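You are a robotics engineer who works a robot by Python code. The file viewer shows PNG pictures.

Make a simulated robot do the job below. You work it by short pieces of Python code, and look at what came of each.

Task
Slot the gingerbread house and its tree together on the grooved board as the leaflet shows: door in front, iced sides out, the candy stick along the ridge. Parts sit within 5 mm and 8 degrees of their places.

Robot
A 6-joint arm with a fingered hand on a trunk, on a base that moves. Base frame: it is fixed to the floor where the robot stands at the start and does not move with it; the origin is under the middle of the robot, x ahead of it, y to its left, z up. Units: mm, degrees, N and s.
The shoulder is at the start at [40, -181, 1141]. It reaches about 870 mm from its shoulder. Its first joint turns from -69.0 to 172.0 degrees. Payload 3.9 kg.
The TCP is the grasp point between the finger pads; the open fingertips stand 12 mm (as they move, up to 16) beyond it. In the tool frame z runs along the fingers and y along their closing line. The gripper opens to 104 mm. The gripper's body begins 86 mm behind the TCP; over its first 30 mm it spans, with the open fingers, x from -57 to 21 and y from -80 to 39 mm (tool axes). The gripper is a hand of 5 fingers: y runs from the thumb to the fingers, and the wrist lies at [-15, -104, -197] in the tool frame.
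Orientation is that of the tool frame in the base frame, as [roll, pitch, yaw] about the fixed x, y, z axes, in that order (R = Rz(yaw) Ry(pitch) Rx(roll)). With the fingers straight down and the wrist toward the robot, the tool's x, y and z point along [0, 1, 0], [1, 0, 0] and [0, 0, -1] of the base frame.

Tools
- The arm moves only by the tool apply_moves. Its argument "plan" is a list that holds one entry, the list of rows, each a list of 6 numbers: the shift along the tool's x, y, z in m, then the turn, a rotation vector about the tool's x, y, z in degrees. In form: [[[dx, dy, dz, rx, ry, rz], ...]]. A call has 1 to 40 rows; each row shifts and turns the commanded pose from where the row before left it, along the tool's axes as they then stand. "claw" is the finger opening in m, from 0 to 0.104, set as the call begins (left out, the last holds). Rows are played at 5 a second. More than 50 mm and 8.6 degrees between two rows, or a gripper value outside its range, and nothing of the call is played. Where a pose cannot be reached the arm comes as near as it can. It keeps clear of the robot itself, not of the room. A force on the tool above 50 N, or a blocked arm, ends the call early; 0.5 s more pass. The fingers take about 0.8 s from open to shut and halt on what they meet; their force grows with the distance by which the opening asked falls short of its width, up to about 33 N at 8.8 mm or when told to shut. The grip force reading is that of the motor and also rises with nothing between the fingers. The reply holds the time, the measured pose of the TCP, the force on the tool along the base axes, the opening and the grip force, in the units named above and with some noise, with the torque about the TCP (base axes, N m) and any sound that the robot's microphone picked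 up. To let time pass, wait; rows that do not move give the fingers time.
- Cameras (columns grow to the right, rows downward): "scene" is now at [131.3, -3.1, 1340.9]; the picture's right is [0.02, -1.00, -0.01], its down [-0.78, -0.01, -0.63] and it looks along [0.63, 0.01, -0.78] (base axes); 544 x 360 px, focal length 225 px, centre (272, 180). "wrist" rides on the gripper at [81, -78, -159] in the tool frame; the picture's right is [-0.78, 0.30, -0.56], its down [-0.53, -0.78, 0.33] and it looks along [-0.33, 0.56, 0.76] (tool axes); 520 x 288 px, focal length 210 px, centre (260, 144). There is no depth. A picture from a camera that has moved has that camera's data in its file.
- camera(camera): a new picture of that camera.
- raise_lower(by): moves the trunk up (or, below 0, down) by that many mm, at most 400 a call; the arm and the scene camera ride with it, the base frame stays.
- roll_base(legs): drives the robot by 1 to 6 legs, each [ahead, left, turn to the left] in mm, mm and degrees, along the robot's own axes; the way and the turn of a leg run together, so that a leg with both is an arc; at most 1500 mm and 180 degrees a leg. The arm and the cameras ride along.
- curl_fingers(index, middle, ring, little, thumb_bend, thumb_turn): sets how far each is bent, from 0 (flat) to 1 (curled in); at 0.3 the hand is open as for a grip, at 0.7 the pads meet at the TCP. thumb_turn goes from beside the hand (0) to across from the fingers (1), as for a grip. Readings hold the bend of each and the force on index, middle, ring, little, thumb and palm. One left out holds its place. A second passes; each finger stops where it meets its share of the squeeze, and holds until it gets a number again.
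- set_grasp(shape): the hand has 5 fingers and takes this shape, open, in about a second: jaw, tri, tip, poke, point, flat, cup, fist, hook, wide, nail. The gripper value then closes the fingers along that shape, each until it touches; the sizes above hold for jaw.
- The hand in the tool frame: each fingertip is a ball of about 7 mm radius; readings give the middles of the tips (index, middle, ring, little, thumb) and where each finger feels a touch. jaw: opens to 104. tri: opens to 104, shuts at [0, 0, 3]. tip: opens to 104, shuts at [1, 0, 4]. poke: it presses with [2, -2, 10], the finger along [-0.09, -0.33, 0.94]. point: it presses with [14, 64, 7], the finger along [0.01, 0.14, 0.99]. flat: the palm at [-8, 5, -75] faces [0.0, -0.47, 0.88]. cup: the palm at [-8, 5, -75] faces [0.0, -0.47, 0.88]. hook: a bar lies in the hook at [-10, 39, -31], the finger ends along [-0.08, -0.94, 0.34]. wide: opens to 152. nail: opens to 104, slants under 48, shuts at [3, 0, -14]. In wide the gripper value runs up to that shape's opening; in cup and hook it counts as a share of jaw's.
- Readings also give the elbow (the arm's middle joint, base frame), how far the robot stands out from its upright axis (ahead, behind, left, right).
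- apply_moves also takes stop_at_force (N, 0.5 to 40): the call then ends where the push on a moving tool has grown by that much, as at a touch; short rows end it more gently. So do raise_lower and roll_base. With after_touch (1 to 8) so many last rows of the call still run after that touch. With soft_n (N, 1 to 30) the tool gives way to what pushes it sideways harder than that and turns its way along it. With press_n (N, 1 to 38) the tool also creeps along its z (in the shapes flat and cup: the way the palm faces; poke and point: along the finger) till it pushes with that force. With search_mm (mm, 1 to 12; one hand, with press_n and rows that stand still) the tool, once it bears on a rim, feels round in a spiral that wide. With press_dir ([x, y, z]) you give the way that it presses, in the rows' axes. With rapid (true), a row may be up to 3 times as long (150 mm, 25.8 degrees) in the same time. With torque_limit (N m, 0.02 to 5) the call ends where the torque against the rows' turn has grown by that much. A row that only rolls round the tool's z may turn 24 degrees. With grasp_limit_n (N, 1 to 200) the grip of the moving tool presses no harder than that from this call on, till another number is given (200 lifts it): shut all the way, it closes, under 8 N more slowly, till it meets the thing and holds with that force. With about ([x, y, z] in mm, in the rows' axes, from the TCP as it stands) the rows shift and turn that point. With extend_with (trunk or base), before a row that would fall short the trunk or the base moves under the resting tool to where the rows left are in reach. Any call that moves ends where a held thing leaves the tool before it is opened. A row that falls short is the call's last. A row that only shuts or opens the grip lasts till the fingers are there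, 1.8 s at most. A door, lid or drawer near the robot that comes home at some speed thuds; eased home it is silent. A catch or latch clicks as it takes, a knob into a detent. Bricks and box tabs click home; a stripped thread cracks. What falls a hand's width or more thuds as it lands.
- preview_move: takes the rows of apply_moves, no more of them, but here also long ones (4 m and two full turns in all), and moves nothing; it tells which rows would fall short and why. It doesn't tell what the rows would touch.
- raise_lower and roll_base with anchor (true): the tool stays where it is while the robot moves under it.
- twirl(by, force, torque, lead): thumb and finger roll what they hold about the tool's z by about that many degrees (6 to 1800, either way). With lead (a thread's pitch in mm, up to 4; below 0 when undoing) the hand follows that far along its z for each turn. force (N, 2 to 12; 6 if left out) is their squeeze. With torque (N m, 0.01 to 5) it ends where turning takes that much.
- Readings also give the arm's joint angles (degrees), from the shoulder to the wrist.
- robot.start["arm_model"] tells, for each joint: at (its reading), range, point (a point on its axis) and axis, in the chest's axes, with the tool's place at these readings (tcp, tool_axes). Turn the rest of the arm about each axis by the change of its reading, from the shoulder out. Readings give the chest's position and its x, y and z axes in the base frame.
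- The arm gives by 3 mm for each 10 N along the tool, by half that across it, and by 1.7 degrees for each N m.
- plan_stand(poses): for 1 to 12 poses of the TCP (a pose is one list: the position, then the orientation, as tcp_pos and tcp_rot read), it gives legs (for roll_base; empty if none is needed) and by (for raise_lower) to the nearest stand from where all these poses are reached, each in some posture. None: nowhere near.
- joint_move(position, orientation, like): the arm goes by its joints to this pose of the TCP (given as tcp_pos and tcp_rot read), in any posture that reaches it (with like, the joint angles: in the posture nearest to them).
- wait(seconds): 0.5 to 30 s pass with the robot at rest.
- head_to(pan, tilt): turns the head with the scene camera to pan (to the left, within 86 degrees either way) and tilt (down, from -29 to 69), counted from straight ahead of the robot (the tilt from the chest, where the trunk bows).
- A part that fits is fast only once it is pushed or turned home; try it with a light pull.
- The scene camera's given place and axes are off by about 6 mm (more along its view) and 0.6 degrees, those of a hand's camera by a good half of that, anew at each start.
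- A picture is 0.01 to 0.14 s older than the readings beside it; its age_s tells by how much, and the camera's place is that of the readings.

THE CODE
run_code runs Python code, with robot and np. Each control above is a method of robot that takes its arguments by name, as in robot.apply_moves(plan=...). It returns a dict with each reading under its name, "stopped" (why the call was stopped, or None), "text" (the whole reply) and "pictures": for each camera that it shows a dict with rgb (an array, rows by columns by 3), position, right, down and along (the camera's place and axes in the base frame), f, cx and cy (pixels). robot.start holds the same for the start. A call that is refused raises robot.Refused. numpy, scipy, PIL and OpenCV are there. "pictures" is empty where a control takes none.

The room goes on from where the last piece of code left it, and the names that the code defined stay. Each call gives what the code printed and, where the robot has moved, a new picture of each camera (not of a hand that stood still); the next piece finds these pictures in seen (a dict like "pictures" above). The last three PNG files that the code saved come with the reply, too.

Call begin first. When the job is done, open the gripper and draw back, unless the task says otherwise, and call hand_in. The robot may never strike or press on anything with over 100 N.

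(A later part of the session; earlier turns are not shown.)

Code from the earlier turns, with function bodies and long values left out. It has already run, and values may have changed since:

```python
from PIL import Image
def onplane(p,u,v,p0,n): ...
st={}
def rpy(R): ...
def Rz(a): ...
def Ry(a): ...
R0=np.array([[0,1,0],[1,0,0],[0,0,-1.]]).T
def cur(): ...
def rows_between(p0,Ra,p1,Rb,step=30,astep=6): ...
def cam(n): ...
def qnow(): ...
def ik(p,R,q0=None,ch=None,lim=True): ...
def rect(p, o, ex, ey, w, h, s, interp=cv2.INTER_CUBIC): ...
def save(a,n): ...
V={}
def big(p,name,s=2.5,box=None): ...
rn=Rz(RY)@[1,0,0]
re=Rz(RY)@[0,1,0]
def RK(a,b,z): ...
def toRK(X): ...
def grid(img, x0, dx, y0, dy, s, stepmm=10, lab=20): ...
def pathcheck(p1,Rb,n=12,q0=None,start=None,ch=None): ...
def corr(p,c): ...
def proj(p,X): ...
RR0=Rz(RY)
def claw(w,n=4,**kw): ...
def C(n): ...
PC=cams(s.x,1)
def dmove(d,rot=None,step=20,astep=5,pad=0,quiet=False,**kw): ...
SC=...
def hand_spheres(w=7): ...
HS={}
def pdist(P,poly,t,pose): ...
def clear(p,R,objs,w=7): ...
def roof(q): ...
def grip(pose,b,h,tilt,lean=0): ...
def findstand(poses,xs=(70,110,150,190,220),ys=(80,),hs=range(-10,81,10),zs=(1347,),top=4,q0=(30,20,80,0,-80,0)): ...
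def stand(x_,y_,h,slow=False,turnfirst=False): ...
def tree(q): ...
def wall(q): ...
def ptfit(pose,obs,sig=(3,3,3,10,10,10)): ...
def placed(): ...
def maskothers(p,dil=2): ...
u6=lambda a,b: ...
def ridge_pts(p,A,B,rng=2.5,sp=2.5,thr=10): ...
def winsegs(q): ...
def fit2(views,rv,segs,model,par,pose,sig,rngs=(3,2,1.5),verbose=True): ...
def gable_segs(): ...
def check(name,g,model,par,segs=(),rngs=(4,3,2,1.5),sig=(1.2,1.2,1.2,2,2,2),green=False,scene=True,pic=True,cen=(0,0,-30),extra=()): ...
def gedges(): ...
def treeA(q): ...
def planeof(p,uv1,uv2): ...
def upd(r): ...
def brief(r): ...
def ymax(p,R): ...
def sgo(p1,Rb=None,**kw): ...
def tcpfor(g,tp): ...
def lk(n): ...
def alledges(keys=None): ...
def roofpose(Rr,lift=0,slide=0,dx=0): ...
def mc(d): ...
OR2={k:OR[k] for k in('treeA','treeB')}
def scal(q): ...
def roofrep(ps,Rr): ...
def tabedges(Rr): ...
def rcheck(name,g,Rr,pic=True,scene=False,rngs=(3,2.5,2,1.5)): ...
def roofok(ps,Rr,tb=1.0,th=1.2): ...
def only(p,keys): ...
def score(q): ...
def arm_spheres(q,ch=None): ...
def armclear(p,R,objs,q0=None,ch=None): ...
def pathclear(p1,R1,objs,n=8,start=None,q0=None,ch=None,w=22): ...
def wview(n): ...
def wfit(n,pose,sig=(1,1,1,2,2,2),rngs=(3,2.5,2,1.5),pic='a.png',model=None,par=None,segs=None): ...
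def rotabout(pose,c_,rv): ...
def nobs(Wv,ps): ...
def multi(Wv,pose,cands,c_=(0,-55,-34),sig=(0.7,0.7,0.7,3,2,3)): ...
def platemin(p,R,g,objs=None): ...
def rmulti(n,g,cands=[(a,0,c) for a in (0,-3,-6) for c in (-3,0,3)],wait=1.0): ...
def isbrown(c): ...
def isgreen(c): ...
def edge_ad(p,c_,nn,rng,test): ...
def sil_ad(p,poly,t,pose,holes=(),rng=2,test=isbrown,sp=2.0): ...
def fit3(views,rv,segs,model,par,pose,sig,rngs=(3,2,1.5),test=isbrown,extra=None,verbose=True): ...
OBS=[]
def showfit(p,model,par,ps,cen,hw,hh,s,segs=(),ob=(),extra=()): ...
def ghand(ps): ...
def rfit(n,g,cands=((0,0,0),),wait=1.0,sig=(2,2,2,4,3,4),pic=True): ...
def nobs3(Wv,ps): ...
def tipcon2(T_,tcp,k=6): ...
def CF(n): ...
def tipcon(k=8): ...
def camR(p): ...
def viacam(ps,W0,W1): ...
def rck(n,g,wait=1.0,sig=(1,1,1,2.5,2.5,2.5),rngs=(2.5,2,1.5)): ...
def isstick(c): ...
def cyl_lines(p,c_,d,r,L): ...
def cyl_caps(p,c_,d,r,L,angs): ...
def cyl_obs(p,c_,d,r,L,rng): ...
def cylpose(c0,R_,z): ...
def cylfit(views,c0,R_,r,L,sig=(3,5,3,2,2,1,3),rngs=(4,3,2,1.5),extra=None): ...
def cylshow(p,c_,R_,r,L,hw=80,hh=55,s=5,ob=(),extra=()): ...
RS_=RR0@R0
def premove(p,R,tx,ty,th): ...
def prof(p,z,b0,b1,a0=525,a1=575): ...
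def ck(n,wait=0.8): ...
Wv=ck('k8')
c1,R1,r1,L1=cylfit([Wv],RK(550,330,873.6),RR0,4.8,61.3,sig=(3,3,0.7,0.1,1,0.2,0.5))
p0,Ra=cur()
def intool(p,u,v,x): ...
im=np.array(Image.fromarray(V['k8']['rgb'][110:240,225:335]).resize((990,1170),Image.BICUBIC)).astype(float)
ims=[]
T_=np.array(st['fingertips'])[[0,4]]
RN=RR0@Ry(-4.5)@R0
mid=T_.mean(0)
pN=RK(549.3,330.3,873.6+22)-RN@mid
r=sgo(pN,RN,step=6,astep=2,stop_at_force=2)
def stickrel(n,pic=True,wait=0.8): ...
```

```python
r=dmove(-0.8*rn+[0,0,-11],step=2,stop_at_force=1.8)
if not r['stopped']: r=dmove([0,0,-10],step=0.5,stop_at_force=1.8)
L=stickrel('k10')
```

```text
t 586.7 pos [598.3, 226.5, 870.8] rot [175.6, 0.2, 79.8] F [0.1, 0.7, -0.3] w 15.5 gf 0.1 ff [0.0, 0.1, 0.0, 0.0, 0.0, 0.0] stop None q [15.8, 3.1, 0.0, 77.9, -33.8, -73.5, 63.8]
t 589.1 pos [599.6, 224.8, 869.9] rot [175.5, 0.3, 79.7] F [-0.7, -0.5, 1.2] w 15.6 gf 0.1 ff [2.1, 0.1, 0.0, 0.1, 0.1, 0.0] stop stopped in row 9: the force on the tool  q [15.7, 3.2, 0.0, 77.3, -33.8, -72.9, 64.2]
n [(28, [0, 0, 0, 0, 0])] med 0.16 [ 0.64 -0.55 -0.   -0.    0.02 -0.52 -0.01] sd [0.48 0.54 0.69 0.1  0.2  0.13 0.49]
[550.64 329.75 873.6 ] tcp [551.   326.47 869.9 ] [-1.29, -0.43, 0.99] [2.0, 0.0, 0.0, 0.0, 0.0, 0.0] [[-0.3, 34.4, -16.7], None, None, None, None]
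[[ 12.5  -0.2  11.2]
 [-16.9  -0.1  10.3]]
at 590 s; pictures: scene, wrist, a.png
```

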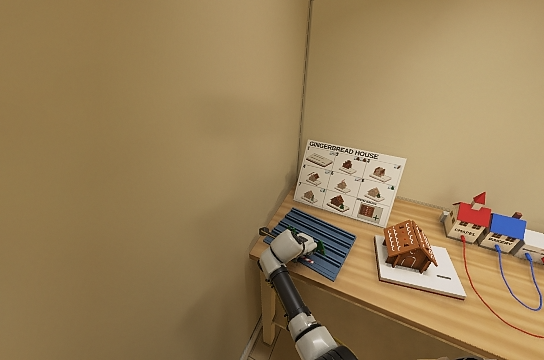

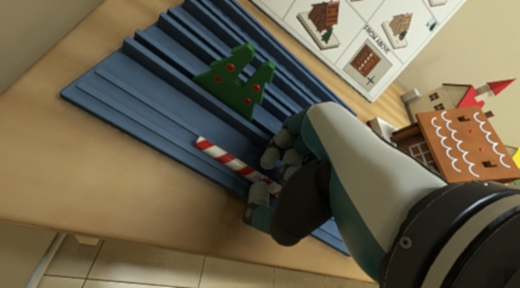

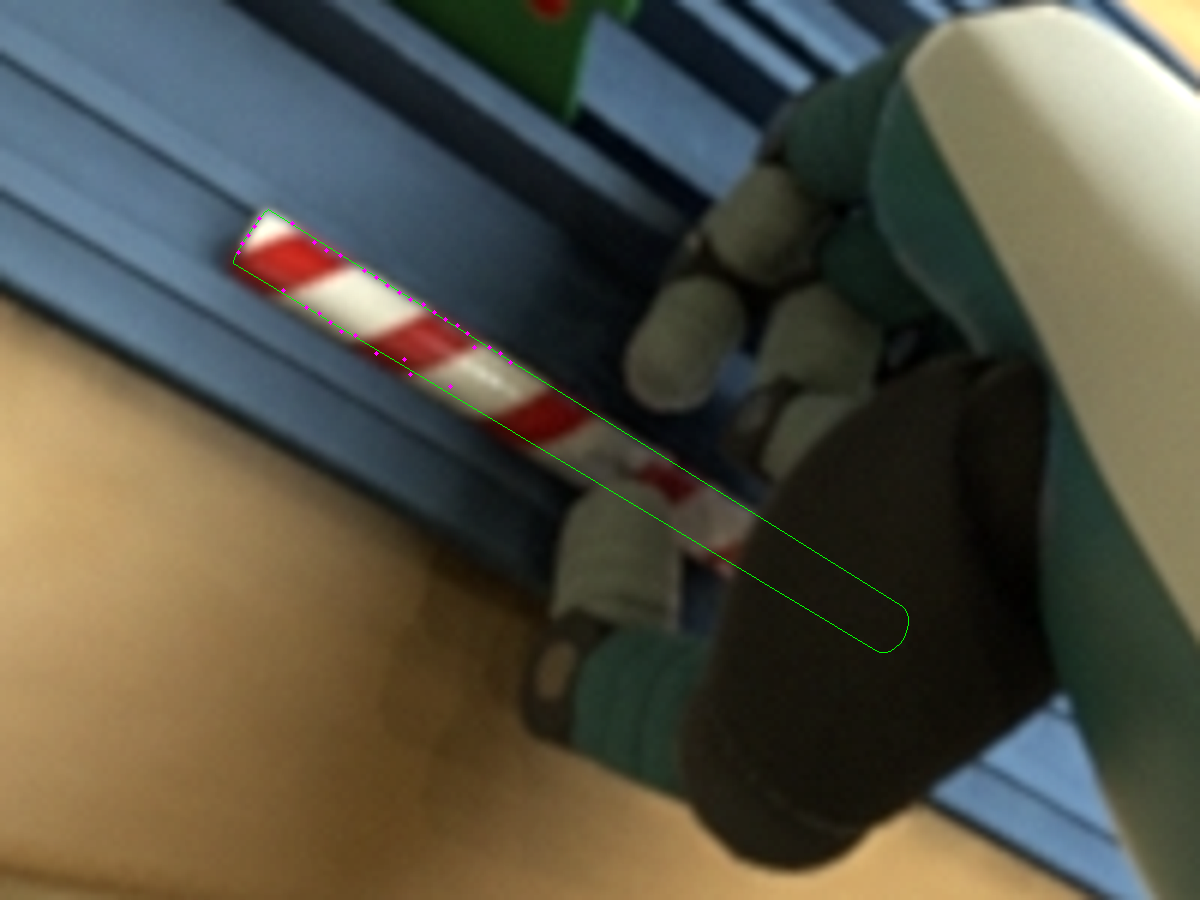

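```python
r=dmove(-1*rn+[0,0,12],step=4)
r=sgo(RK(545,330,990),RS_,step=20)
r=upd(robot.set_grasp(shape='poke'));print(st['fingertips'],st['bend'],st['gripper_width'])
Wv=ck('k11');im=np.array(Image.fromarray(V['k11']['rgb'][70:260,150:390]).resize((1200,950),Image.BICUBIC)).astype(float)
save((255*(im/255)**0.6).astype(np.uint8),'a.png')
c1,R1,r1,L1=cylfit([Wv],RK(550,330,873.6),RR0,4.8,61.3,sig=(3,3,0.7,0.1,1,0.2,0.5));print(toRK(c1))
ims=[]
for n,p in (('k1',C('k1')),('r2',PC['r2']),('h1',CF('h1')),('w1a',PC['w1a']),('r3',PC['r3']),('r4',PC['r4'])):
    ims.append(np.clip(grid(rect(p,RK(610,230,869.5),-re,-rn,90,90,5),230,-1,610,-1,5,5,10).astype(float)*1.3,0,255).astype(np.uint8))
save(np.vstack([np.hstack(ims[i:i+3]) for i in range(0,6,3)]),'b.png')
```

```text
t 591.1 pos [598.2, 225.0, 881.7] rot [175.6, 0.3, 79.8] F [0.8, -0.5, -0.2] w 16.2 gf 0.1 ff [0.0, 0.0, 0.0, 0.1, 0.1, 0.0] stop None q [15.8, 3.2, 0.0, 79.7, -33.4, -75.0, 62.7]
t 592.9 pos [594.9, 231.1, 989.2] rot [179.9, -0.4, 79.7] F [-0.2, -0.2, -0.4] w 16.2 gf 0.0 ff [0.1, 0.1, 0.0, 0.0, 0.1, 0.0] stop None q [22.7, 4.5, 0.0, 93.4, -27.0, -94.4, 52.0]
[[2.3, 3.8, 4.0], [-9.3, -3.8, -41.9], [-25.2, -6.4, -52.4], [-38.9, -9.1, -57.0], [11.2, 0.7, -40.7]] [0.68, 0.9, 0.93, 0.93, 1.0, 0.95] 0.0
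n [(69, [0, 0, 0, 0, 0, 1, 1, 1, 1, 1])] med 0.15 [-1.18 -0.16  0.06 -0.    0.04 -0.1   0.24] sd [0.23 0.38 0.69 0.1  0.17 0.09 0.32]
[548.82 329.84 873.66]
at 595 s; pictures: scene, wrist, a.png, b.png
```

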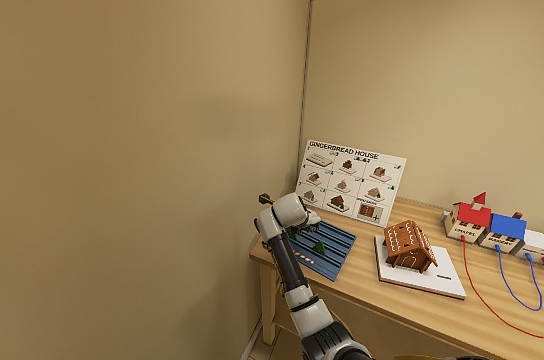

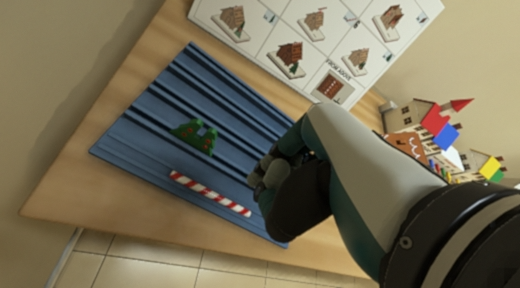

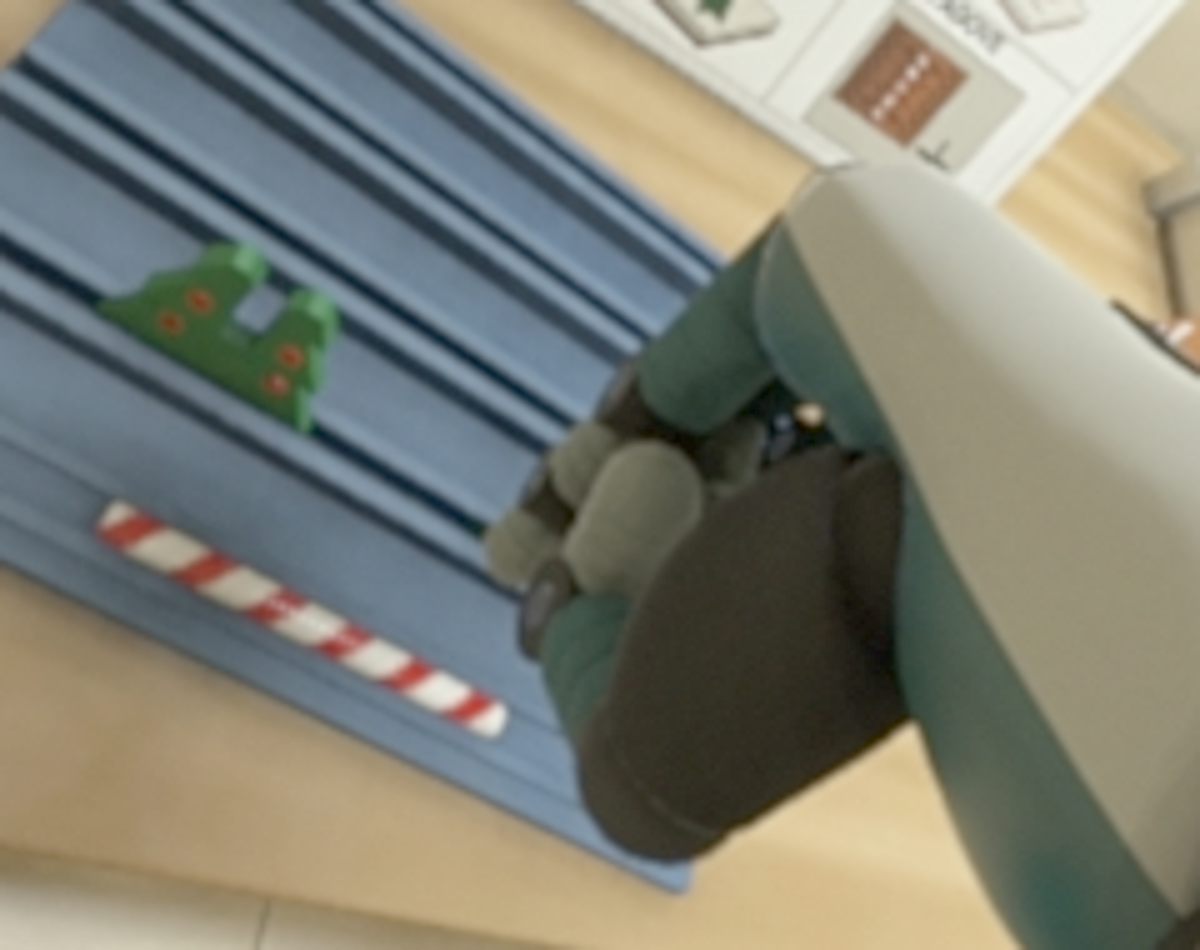

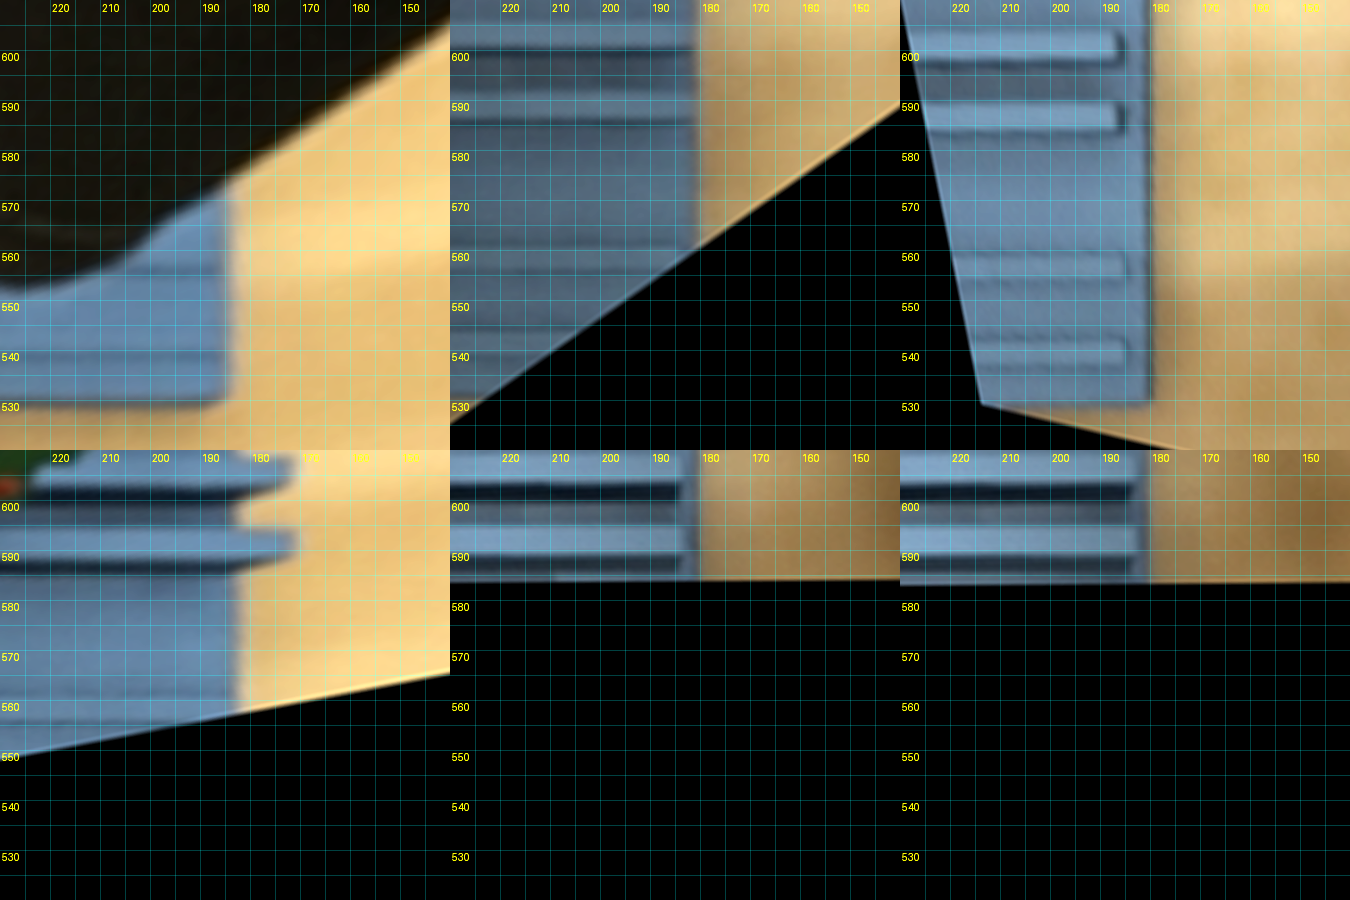

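```python
def spheres(ch):
    P=[];N=[]
    for k,c_ in ch.items():
        c_=np.array(c_,float)
        for a,b in zip(c_[:-1],c_[1:]):
            n=int(np.ceil(np.linalg.norm(a[:3]-b[:3])/4))
            for t in np.linspace(0,1,n+1):P.append(a+(b-a)*t);N.append(k)
    return np.array(P),N
HS['poke']=spheres({'index':[(2.3,3.8,4,7),(3,19,-6,8),(5,31,-26,10),(12,30,-82,10)],'middle':[(-9,-4,-42,7),(-9,8,-27,8),(-9,31,-32,10),(-9,31,-82,10)],
 'ring':[(-25,-6,-52,7),(-27,2,-34,8),(-29,28,-36,10),(-31,30,-82,10)],'little':[(-39,-9,-57,7),(-42,0,-42,8),(-48,24,-44,10),(-48,28,-82,10)],
 'thumb':[(11,0,-41,8),(5,-18,-32,9),(2,-36,-50,14),(3,-32,-80,18)],'wrist':[(-14,-60,-130,33),(-14,-104,-197,48)],'cam':[(20,-80,-160,10),(60,-80,-160,10),(85,-82,-165,24)]})
print(OR2['rails'],toRK(OR2['treeA'][2][0]),toRK(OR2['treeB'][2][0]))
O3={'treeA':(OR2['treeA'][0],12,OR2['treeA'][2]),'treeB':(OR2['treeB'][0],12,OR2['treeB'][2]),'rail':([(145,0),(145,-17),(-145,-17),(-145,0)],20,(RK(594.7,330,884.5),RR0))}
tipP=np.array([2.3,3.8,4.0])
for ln,yw in ((15,0),(15,15),(15,25),(20,20),(20,30),(10,20)):
    R=RR0@Ry(-ln)@Rz(yw)@R0;out=[]
    for b in (405,389,330,268,262):
        p=RK(550,b,878.3)-R@tipP;out.append(mc(clear(p,R,O3,'poke')))
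    pa=RK(550,405,878.3)-R@tipP;pb=RK(550,262,878.3)-R@tipP
    qa,e=ik(pa,R,qnow());qb,e2=ik(pb,R,qa)
    print(ln,yw,out,round(ymax(pa,R)),qa.round(),qb.round(),round(e,1),round(e2,1))
```

```text
([(148.0, 0), (148.0, -20), (-148.0, -20), (-148.0, 0)], 250, (array([707.53, 209.51, 879.  ]), array([[ 0.98,  0.17,  0.  ],
       [-0.17,  0.98, -0.  ],
       [-0.  ,  0.  ,  1.  ]]))) [594.5 389.  942. ] [594.6 268.2 948. ]
15 0 [10.0, 10.1, 15.8, 10.1, 10.1] 430 [ 24.  -4.  60. -54. -64.  77.] [  2.   6.  90. -42. -68.  69.] 0.0 0.0
15 15 [8.4, 9.5, 11.4, 9.7, 9.7] 409 [ 20.  -2.  67. -47. -57.  59.] [ -2.   9.  95. -34. -61.  55.] 0.0 0.0
15 25 [4.3, 4.9, 9.7, 6.1, 9.0] 391 [ 19.  -1.  71. -40. -54.  46.] [ -4.  12.  97. -26. -58.  45.] 0.0 0.0
20 20 [10.8, 11.2, 14.3, 12.8, 13.3] 402 [ 18.  -2.  67. -52. -52.  58.] [ -4.   9.  94. -38. -55.  54.] 0.0 0.0
20 30 [5.4, 7.8, 14.5, 8.3, 10.2] 384 [ 16.  -1.  71. -44. -49.  45.] [ -6.  11.  97. -31. -52.  43.] 0.0 0.0
10 20 [2.5, 2.9, 5.7, 4.9, 5.9] 398 [ 21.  -0.  70. -36. -59.  49.] [ -1.  12.  97. -22. -64.  47.] 0.0 0.0
at 595 s; pictures: none, as the robot has not moved
```

```python
RPk=RR0@Ry(-18)@Rz(15)@R0
def pk(a,b,z): return RK(a,b,z)-RPk@tipP
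r=sgo(pk(549.5,380,985),RPk,step=15,astep=4)
r=sgo(pk(549.5,406,905),RPk,step=10,astep=4,stop_at_force=3)
def pkrel(n,b0,pic=True):
    Wv=ck(n);Wv['mask']=np.zeros(Wv['rgb'].shape[:2],np.uint8)
    c1,R1,r1,L1=cylfit([Wv],RK(549.7,b0,873.4),RR0,4.8,61.4,sig=(3,5,0.5,0.1,1,0.1,0.3));p0,Ra=cur();X=p0+Ra@np.array(st['fingertips'][0])
    print('stick',toRK(c1),'tip',toRK(X),st['mean force'],st['finger forces'])
    if pic:save(np.clip(cylshow(Wv,c1,R1,r1,L1,110,80,5,OBS[0])*1.4,0,255).astype(np.uint8),'a.png')
    return c1,X
c1,X=pkrel('k12',330)
```

```text
t 597.0 pos [601.5, 273.3, 986.5] rot [162.7, 4.7, 94.1] F [0.5, -0.3, 0.2] w 0.0 gf 0.1 ff [0.2, 0.0, 0.0, 0.1, 0.1, 0.1] stop None q [18.6, -3.0, 0.0, 89.5, -43.7, -71.1, 43.8]
t 600.9 pos [606.5, 303.5, 908.8] rot [162.5, 4.6, 94.6] F [0.0, -1.1, -0.4] w 0.0 gf 0.0 ff [0.0, 0.0, 0.1, 0.0, 0.0, 0.0] stop None q [19.6, -3.6, 0.0, 71.8, -50.1, -59.1, 57.2]
n [(49, [0, 0, 0, 1, 1, 1, 1, 1])] med 0.2 [ 1.19 -3.11 -0.03  0.01 -0.24 -0.92 -1.4 ] sd [0.51 0.56 0.5  0.1  0.26 0.12 0.43]
stick [550.89 326.89 873.37] tip [545.81 406.3  906.28] [-0.02, -0.14, 0.46] [0.1, 0.0, 0.1, 0.0, 0.0, 0.0]
at 602 s; pictures: scene, wrist, a.png
```

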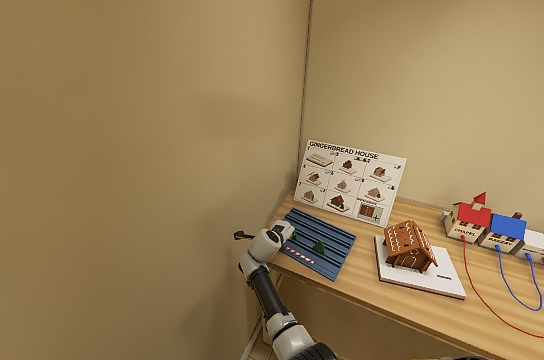

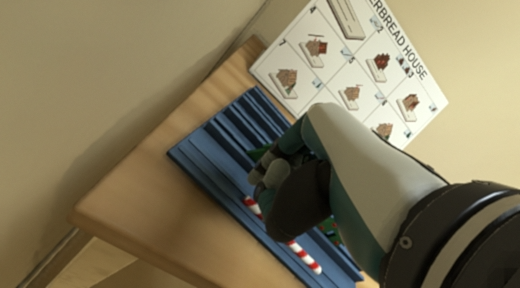

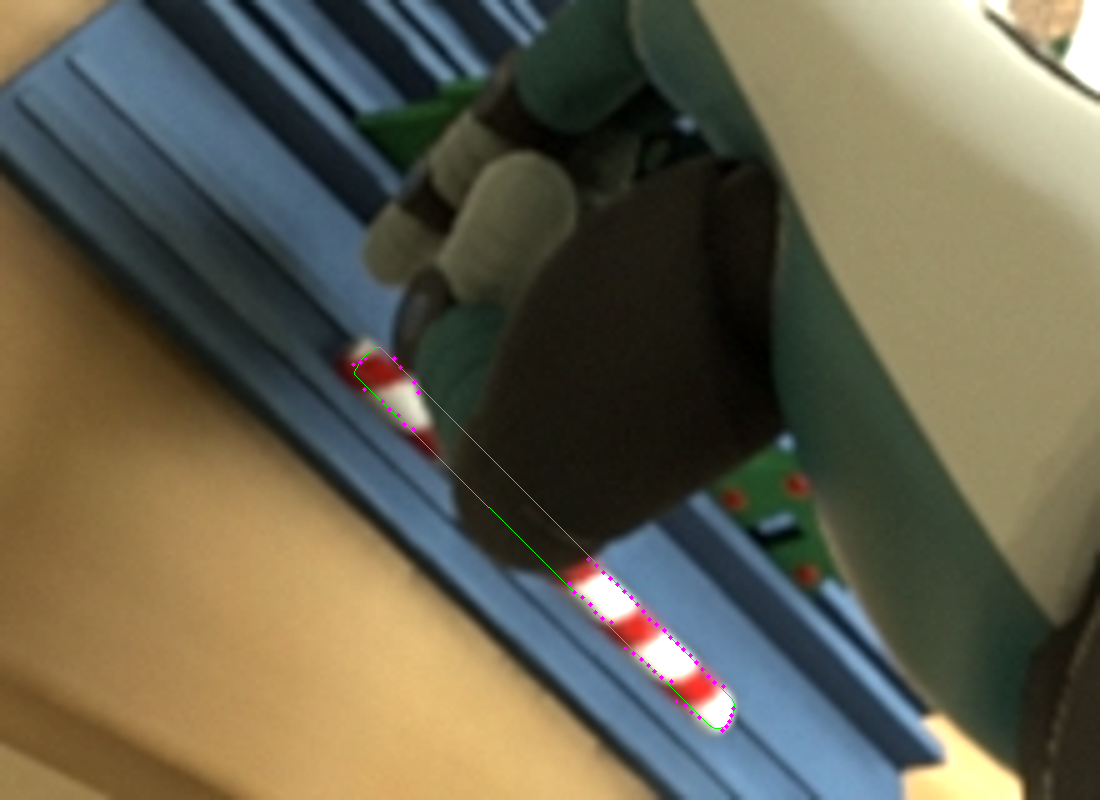

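```python
r=dmove(3.7*rn+[0,0,-20],step=5,stop_at_force=2)
def tipw(i=0):
    p0,Ra=cur();return toRK(p0+Ra@np.array(st['fingertips'][i]))
upd(robot.wait(seconds=0.5));print(tipw())
d=549.6-tipw()[0]
r=dmove(np.clip(d,-2,2)*0.6*rn+[0,0,-4],step=1,stop_at_force=2)
r=dmove([0,0,-10],step=0.6,stop_at_force=1.5)
upd(robot.wait(seconds=0.6));print(tipw(),st['mean force'],st['finger forces'],st['touch'])
Wv=ck('k13',0.5);im=np.array(Image.fromarray(V['k13']['rgb'][110:270,170:350]).resize((1080,960),Image.BICUBIC)).astype(float)
save((255*(im/255)**0.6).astype(np.uint8),'a.png')
```

```text
t 603.1 pos [611.7, 302.8, 888.3] rot [162.5, 4.6, 94.6] F [0.1, -0.6, -0.7] w 0.0 gf 0.2 ff [0.1, 0.0, 0.0, 0.0, 0.0, 0.0] stop None q [19.9, -2.7, 0.0, 67.5, -51.1, -56.4, 60.6]
[551.22 406.75 886.28]
t 605.1 pos [611.1, 302.0, 885.6] rot [162.5, 4.6, 94.5] F [0.8, -0.5, -0.3] w 0.0 gf 0.1 ff [0.0, 0.1, 0.0, 0.0, 0.1, 0.1] stop None q [19.8, -2.8, 0.0, 66.8, -51.5, -55.9, 61.4]
t 608.5 pos [610.2, 300.9, 876.9] rot [162.5, 4.6, 94.6] F [0.5, -0.2, 0.9] w 0.0 gf 0.1 ff [1.2, 0.0, 0.0, 0.0, 0.1, 0.1] stop stopped in row 14: the force on the tool q [19.5, -2.6, 0.0, 66.0, -52.0, -55.1, 62.4]
[547.88 406.18 875.78] [1.44, 0.1, 1.38] [2.4, 0.0, 0.0, 0.0, 0.0, 0.1] [[3.2, -5.1, 5.5], None, None, None, None]
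at 610 s; pictures: scene, wrist, a.png
```

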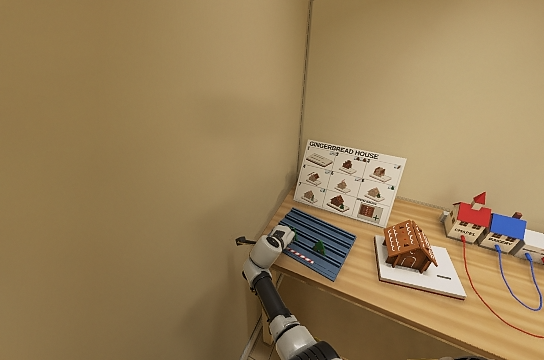

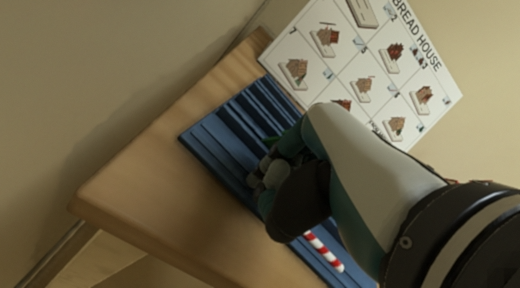

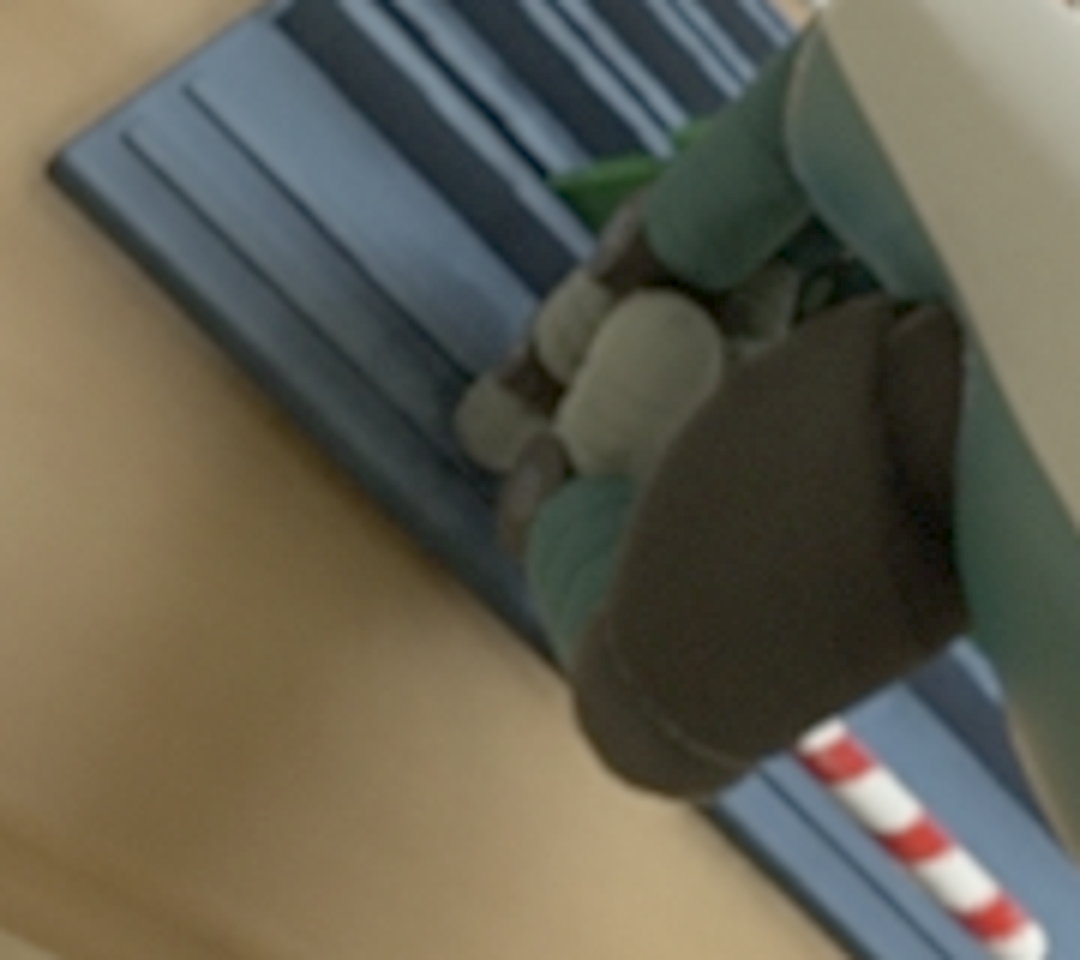

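```python
r=dmove(1.2*rn+[0,0,2.7],step=1)
upd(robot.wait(seconds=0.5));print(tipw(),st['mean force'],st['finger forces'])
print(robot.preview_move(plan=[rows_between(*cur(),cur()[0]-140*re,cur()[1],20,5)])['text'][:200])
r=dmove(-62*re,step=3,stop_at_force=2)
c1,X=pkrel('k14',277)
Sx=cam('scene');big(Sx,'s.png',8,(250,210,380,300))
```

```text
t 610.4 pos [611.1, 301.1, 880.0] rot [162.6, 4.7, 94.6] F [0.2, 0.4, 1.2] w 0.0 gf 0.1 ff [0.1, 0.0, 0.1, 0.1, 0.0, 0.0] stop None q [19.7, -2.6, 0.0, 66.0, -51.7, -55.2, 62.1]
[547.77 405.33 878.03] [-0.28, -0.3, 0.21] [0.2, 0.0, 0.0, 0.0, 0.1, 0.1]
every row is in reach
fingertips at the last pose, as now bent (base frame): [[585.0, 166.0, 878.0], [569.0, 156.0, 924.0], [565.0, 140.0, 932.0], [562.0, 128.0, 939.0], [570.0, 171.0, 918.0]]
t 615.6 pos [599.1, 239.5, 879.2] rot [162.4, 4.6, 94.6] F [-0.7, 0.0, 0.2] w 0.0 gf 0.0 ff [0.1, 0.0, 0.1, 0.0, 0.0, 0.1] stop None q [10.0, 1.0, 0.0, 79.8, -45.9, -57.1, 57.5]
n [(43, [1, 1, 1, 1, 1])] med 0.22 [ 0.36 -3.29  0.04  0.   -0.42 -1.09  0.01] sd [0.69 0.94 0.49 0.1  0.65 0.12 0.3 ]
stick [550.06 273.71 873.44] tip [548.55 343.55 876.27] [-0.04, -0.14, -0.04] [0.0, 0.0, 0.1, 0.0, 0.0, 0.1]
at 616 s; pictures: scene, wrist, a.png, s.png
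```

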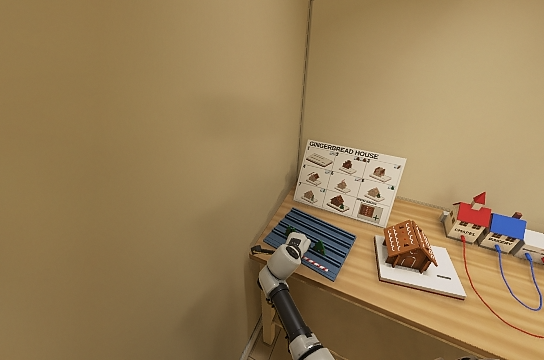

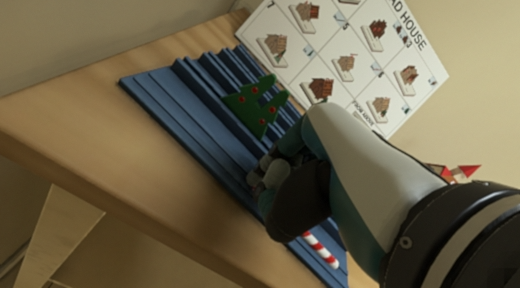

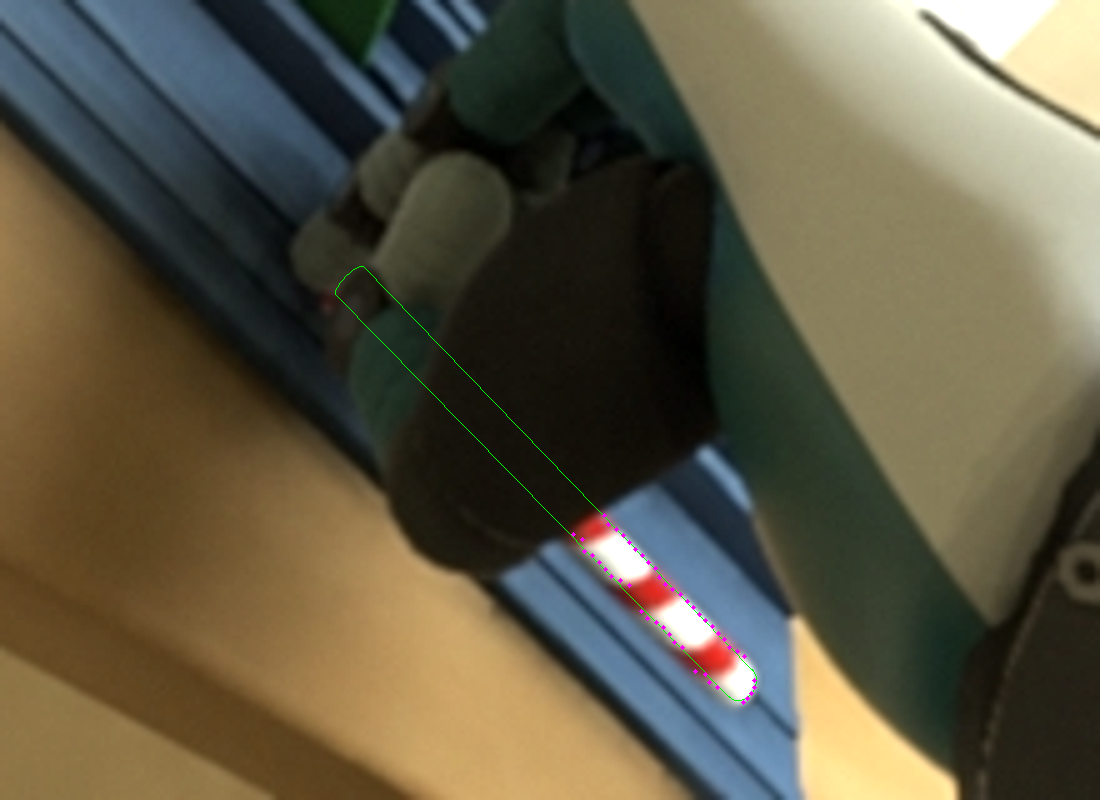

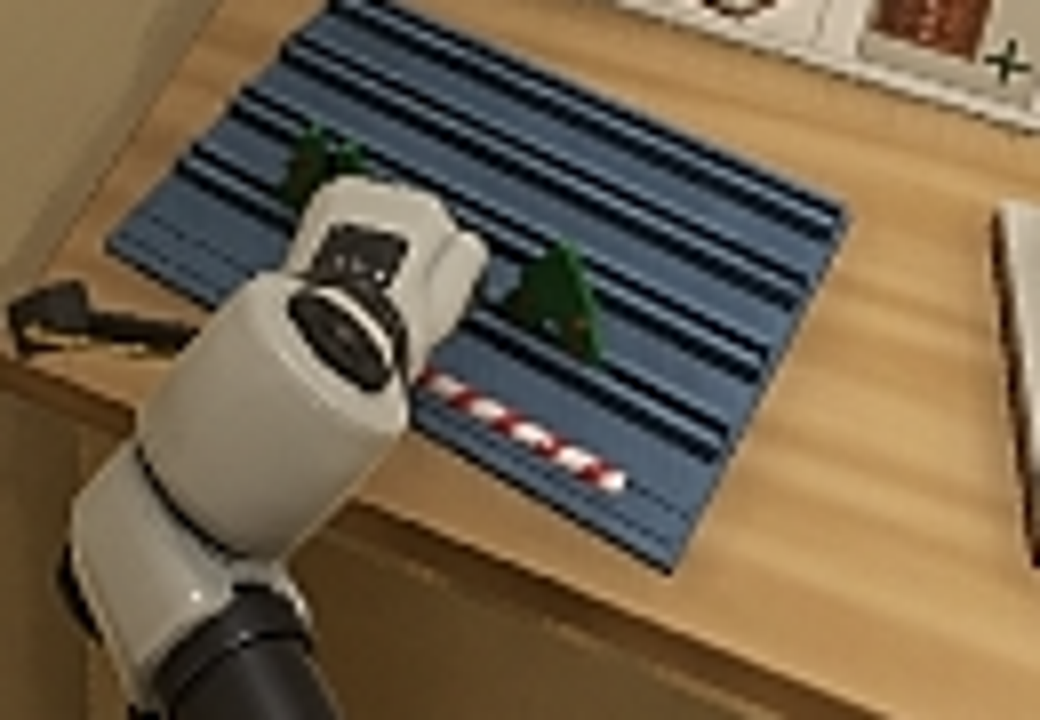

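```python
r=dmove(-70*re+0.6*rn+[0,0,0.5],step=3,stop_at_force=2)
c1,X=pkrel('k15',205)
Sx=cam('scene');Sc=corr(Sx,SC)
save(np.clip(grid(rect(Sc,RK(610,300,871),-re,-rn,180,90,6),300,-1,610,-1,6,10,10).astype(float)*1.2,0,255).astype(np.uint8),'s.png')
```

```text
t 622.5 pos [590.8, 171.6, 880.5] rot [162.4, 4.6, 94.5] F [0.4, 0.3, -0.4] w 0.0 gf 0.1 ff [0.0, 0.0, 0.0, 0.0, 0.0, 0.0] stop None q [-0.2, 6.8, 0.0, 91.5, -39.5, -58.3, 56.5]
n [(41, [1, 1, 1, 1, 1])] med 0.29 [ 4.03 -2.2   0.07  0.   -0.66 -1.18  0.01] sd [0.73 0.96 0.51 0.1  0.72 0.13 0.3 ]
stick [553.73 202.8  873.47] tip [551.88 275.08 877.17] [-0.17, -0.06, 0.15] [0.3, 0.0, 0.1, 0.0, 0.0, 0.0]
at 623 s; pictures: scene, wrist, a.png, s.png
```

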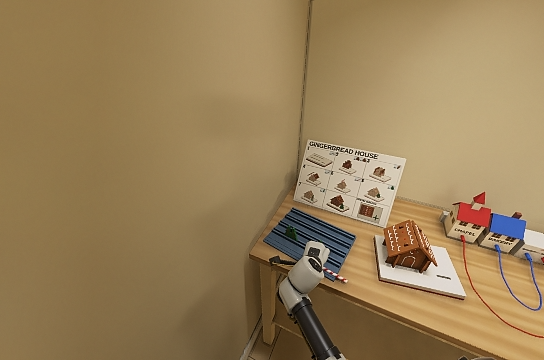

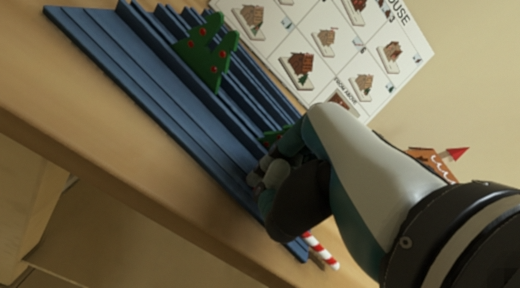

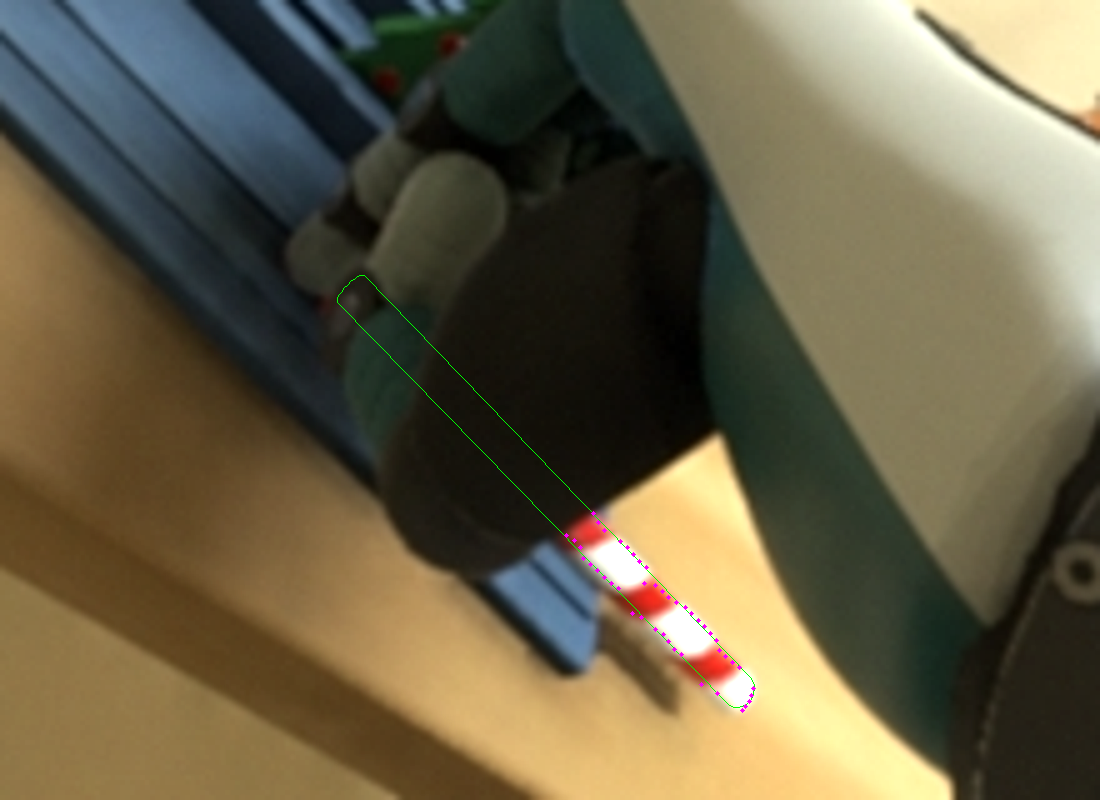

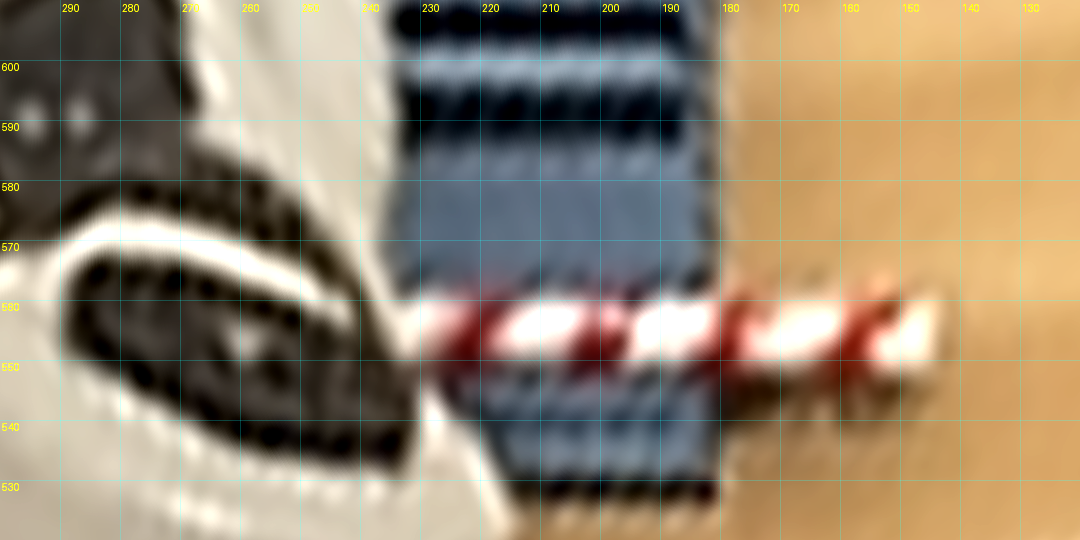

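```python
r=dmove(-13*re,step=1.5,stop_at_force=2)
r=dmove(5*re,step=2)
r=dmove([0,0,25]-5*rn,step=6)
r=dmove([0,0,70],step=15)
RT_=RR0@R0
p1=RK(548,165,985);print(pathcheck(p1,RT_))
r=sgo(p1,RT_,step=20,astep=5)
r=upd(robot.set_grasp(shape='tri'));r=claw(18,5);print(st['fingertips'],st['gripper_width'])
Wv=ck('k16')
c1,R1,r1,L1=cylfit([Wv],RK(550,193,873.4),RR0,4.8,61.4,sig=(3,5,0.5,0.1,1,0.1,0.3));print(toRK(c1),rpy(RR0.T@R1))
save(np.clip(cylshow(Wv,c1,R1,r1,L1,110,80,5,OBS[0])*1.2,0,255).astype(np.uint8),'a.png')
```

```text
t 625.7 pos [586.1, 158.7, 879.4] rot [162.4, 4.6, 94.6] F [-0.8, -0.3, 0.5] w 0.0 gf 0.1 ff [0.0, 0.0, 0.0, 0.0, 0.0, 0.0] stop None q [-2.3, 8.1, 0.0, 93.6, -38.4, -58.5, 56.9]
t 626.8 pos [588.1, 164.4, 881.0] rot [162.4, 4.6, 94.6] F [-0.3, 0.2, 0.8] w 0.0 gf 0.0 ff [0.1, 0.0, 0.0, 0.1, 0.1, 0.0] stop None q [-1.5, 7.6, 0.0, 92.7, -38.9, -58.4, 56.7]
t 628.2 pos [583.7, 166.6, 905.3] rot [162.4, 4.5, 94.6] F [0.1, -0.9, -0.5] w 0.0 gf 0.1 ff [0.0, 0.0, 0.0, 0.0, 0.0, 0.0] stop None q [-1.3, 7.1, 0.0, 97.7, -37.5, -62.4, 53.0]
t 629.5 pos [585.2, 167.6, 975.6] rot [162.4, 4.6, 94.7] F [0.0, 0.2, 0.3] w 0.0 gf 0.1 ff [0.0, 0.0, 0.0, 0.0, 0.0, 0.0] stop None q [2.0, 8.1, 0.0, 108.3, -33.0, -73.7, 44.2]
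(np.float64(17.2), array([ -7.33,  36.32, 121.33,   1.58, -97.77,  70.51]))
t 631.4 pos [565.5, 64.7, 983.1] rot [179.9, -0.1, 79.8] F [-0.5, 0.5, 0.0] w 0.0 gf 0.0 ff [0.1, 0.1, 0.1, 0.1, 0.0, 0.0] stop None q [-8.0, 35.6, 0.0, 122.3, 0.5, -98.2, 70.6]
[[8.8, 16.9, 4.0], [-9.0, 16.0, 4.0], [-25.1, -7.0, -55.0], [-37.2, -8.0, -61.9], [-0.4, -15.8, 2.9]] 17.0
n [(73, [0, 0, 0, 0, 0, 1, 1, 1, 1, 1])] med 0.19 [-0.61 -0.69  0.07 -0.    0.21 -0.09  0.29] sd [0.19 0.27 0.51 0.1  0.18 0.1  0.27]
[549.39 192.31 873.47] [-0.    0.    0.21]
at 636 s; pictures: scene, wrist, a.png
```

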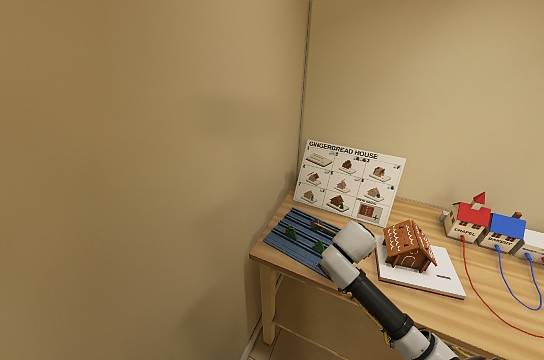

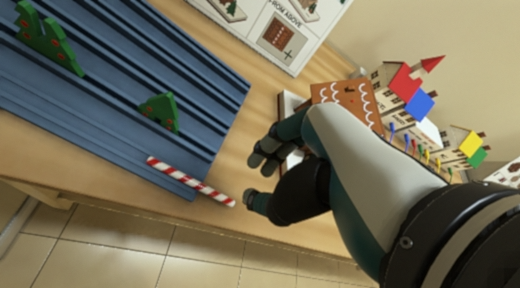

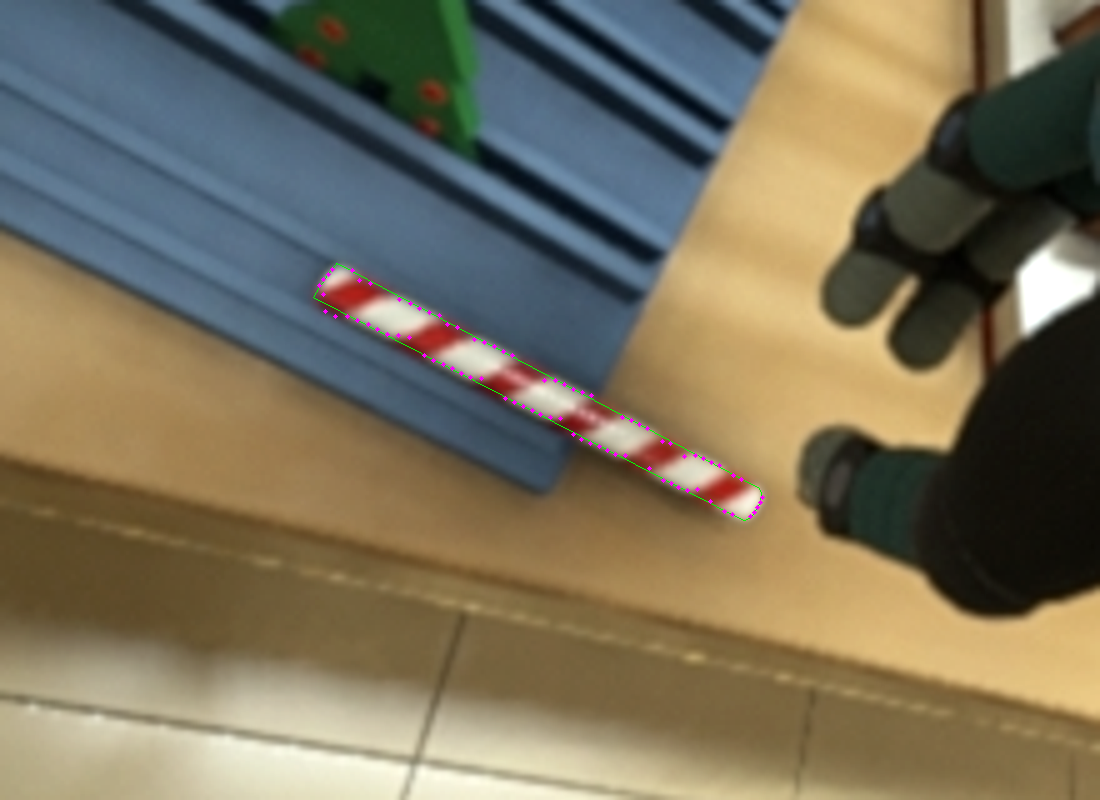

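```python
print(pathcheck(RK(550,164,877),RT_))
r=sgo(RK(550.3,164.5,905),RT_,step=12,stop_at_force=3)
Wv=ck('k17');print(toRK(cur()[0]))
Sc=corr(cam('scene'),SC)
c1,R1,r1,L1=cylfit([Wv,CF('k16')],RK(549.5,192.3,873.4),RR0,4.85,61.5,sig=(3,3,3,0.1,1,0.2,0.3));print(toRK(c1),rpy(RR0.T@R1))
p0,Ra=cur();print([((p0+Ra@t-c1)@R1).round(1) for t in np.array(st['fingertips'])[[0,1,4]]])
save(np.clip(cylshow(Wv,c1,R1,r1,L1,110,80,5,OBS[0])*1.2,0,255).astype(np.uint8),'a.png')
```

```text
(np.float64(19.0), array([ -9.23,  24.85, 104.79,  -9.47, -79.49,  68.14]))
t 639.2 pos [569.2, 65.7, 905.1] rot [-180.0, 0.0, 79.8] F [-0.7, 0.7, 0.1] w 17.1 gf 0.0 ff [0.1, 0.0, 0.0, 0.0, 0.0, 0.0] stop None q [-9.5, 27.0, 0.0, 110.5, -7.6, -85.0, 68.2]
[548.86 164.1  905.2 ]
n [(62, [0, 0, 0, 0, 0]), (72, [0, 0, 0, 0, 0, 1, 1, 1, 1, 1])] med 0.22 [-0.28 -0.01  0.69 -0.01  0.3  -0.17  0.03] sd [0.37 0.24 0.99 0.1  0.15 0.07 0.23]
[549.22 192.29 874.09] [-0.01  0.    0.3 ]
[array([ 16.5, -19.5,  27.2]), array([ 15.4, -37.3,  27.1]), array([-16.3, -28.5,  28.2])]
at 640 s; pictures: scene, wrist, a.png
```

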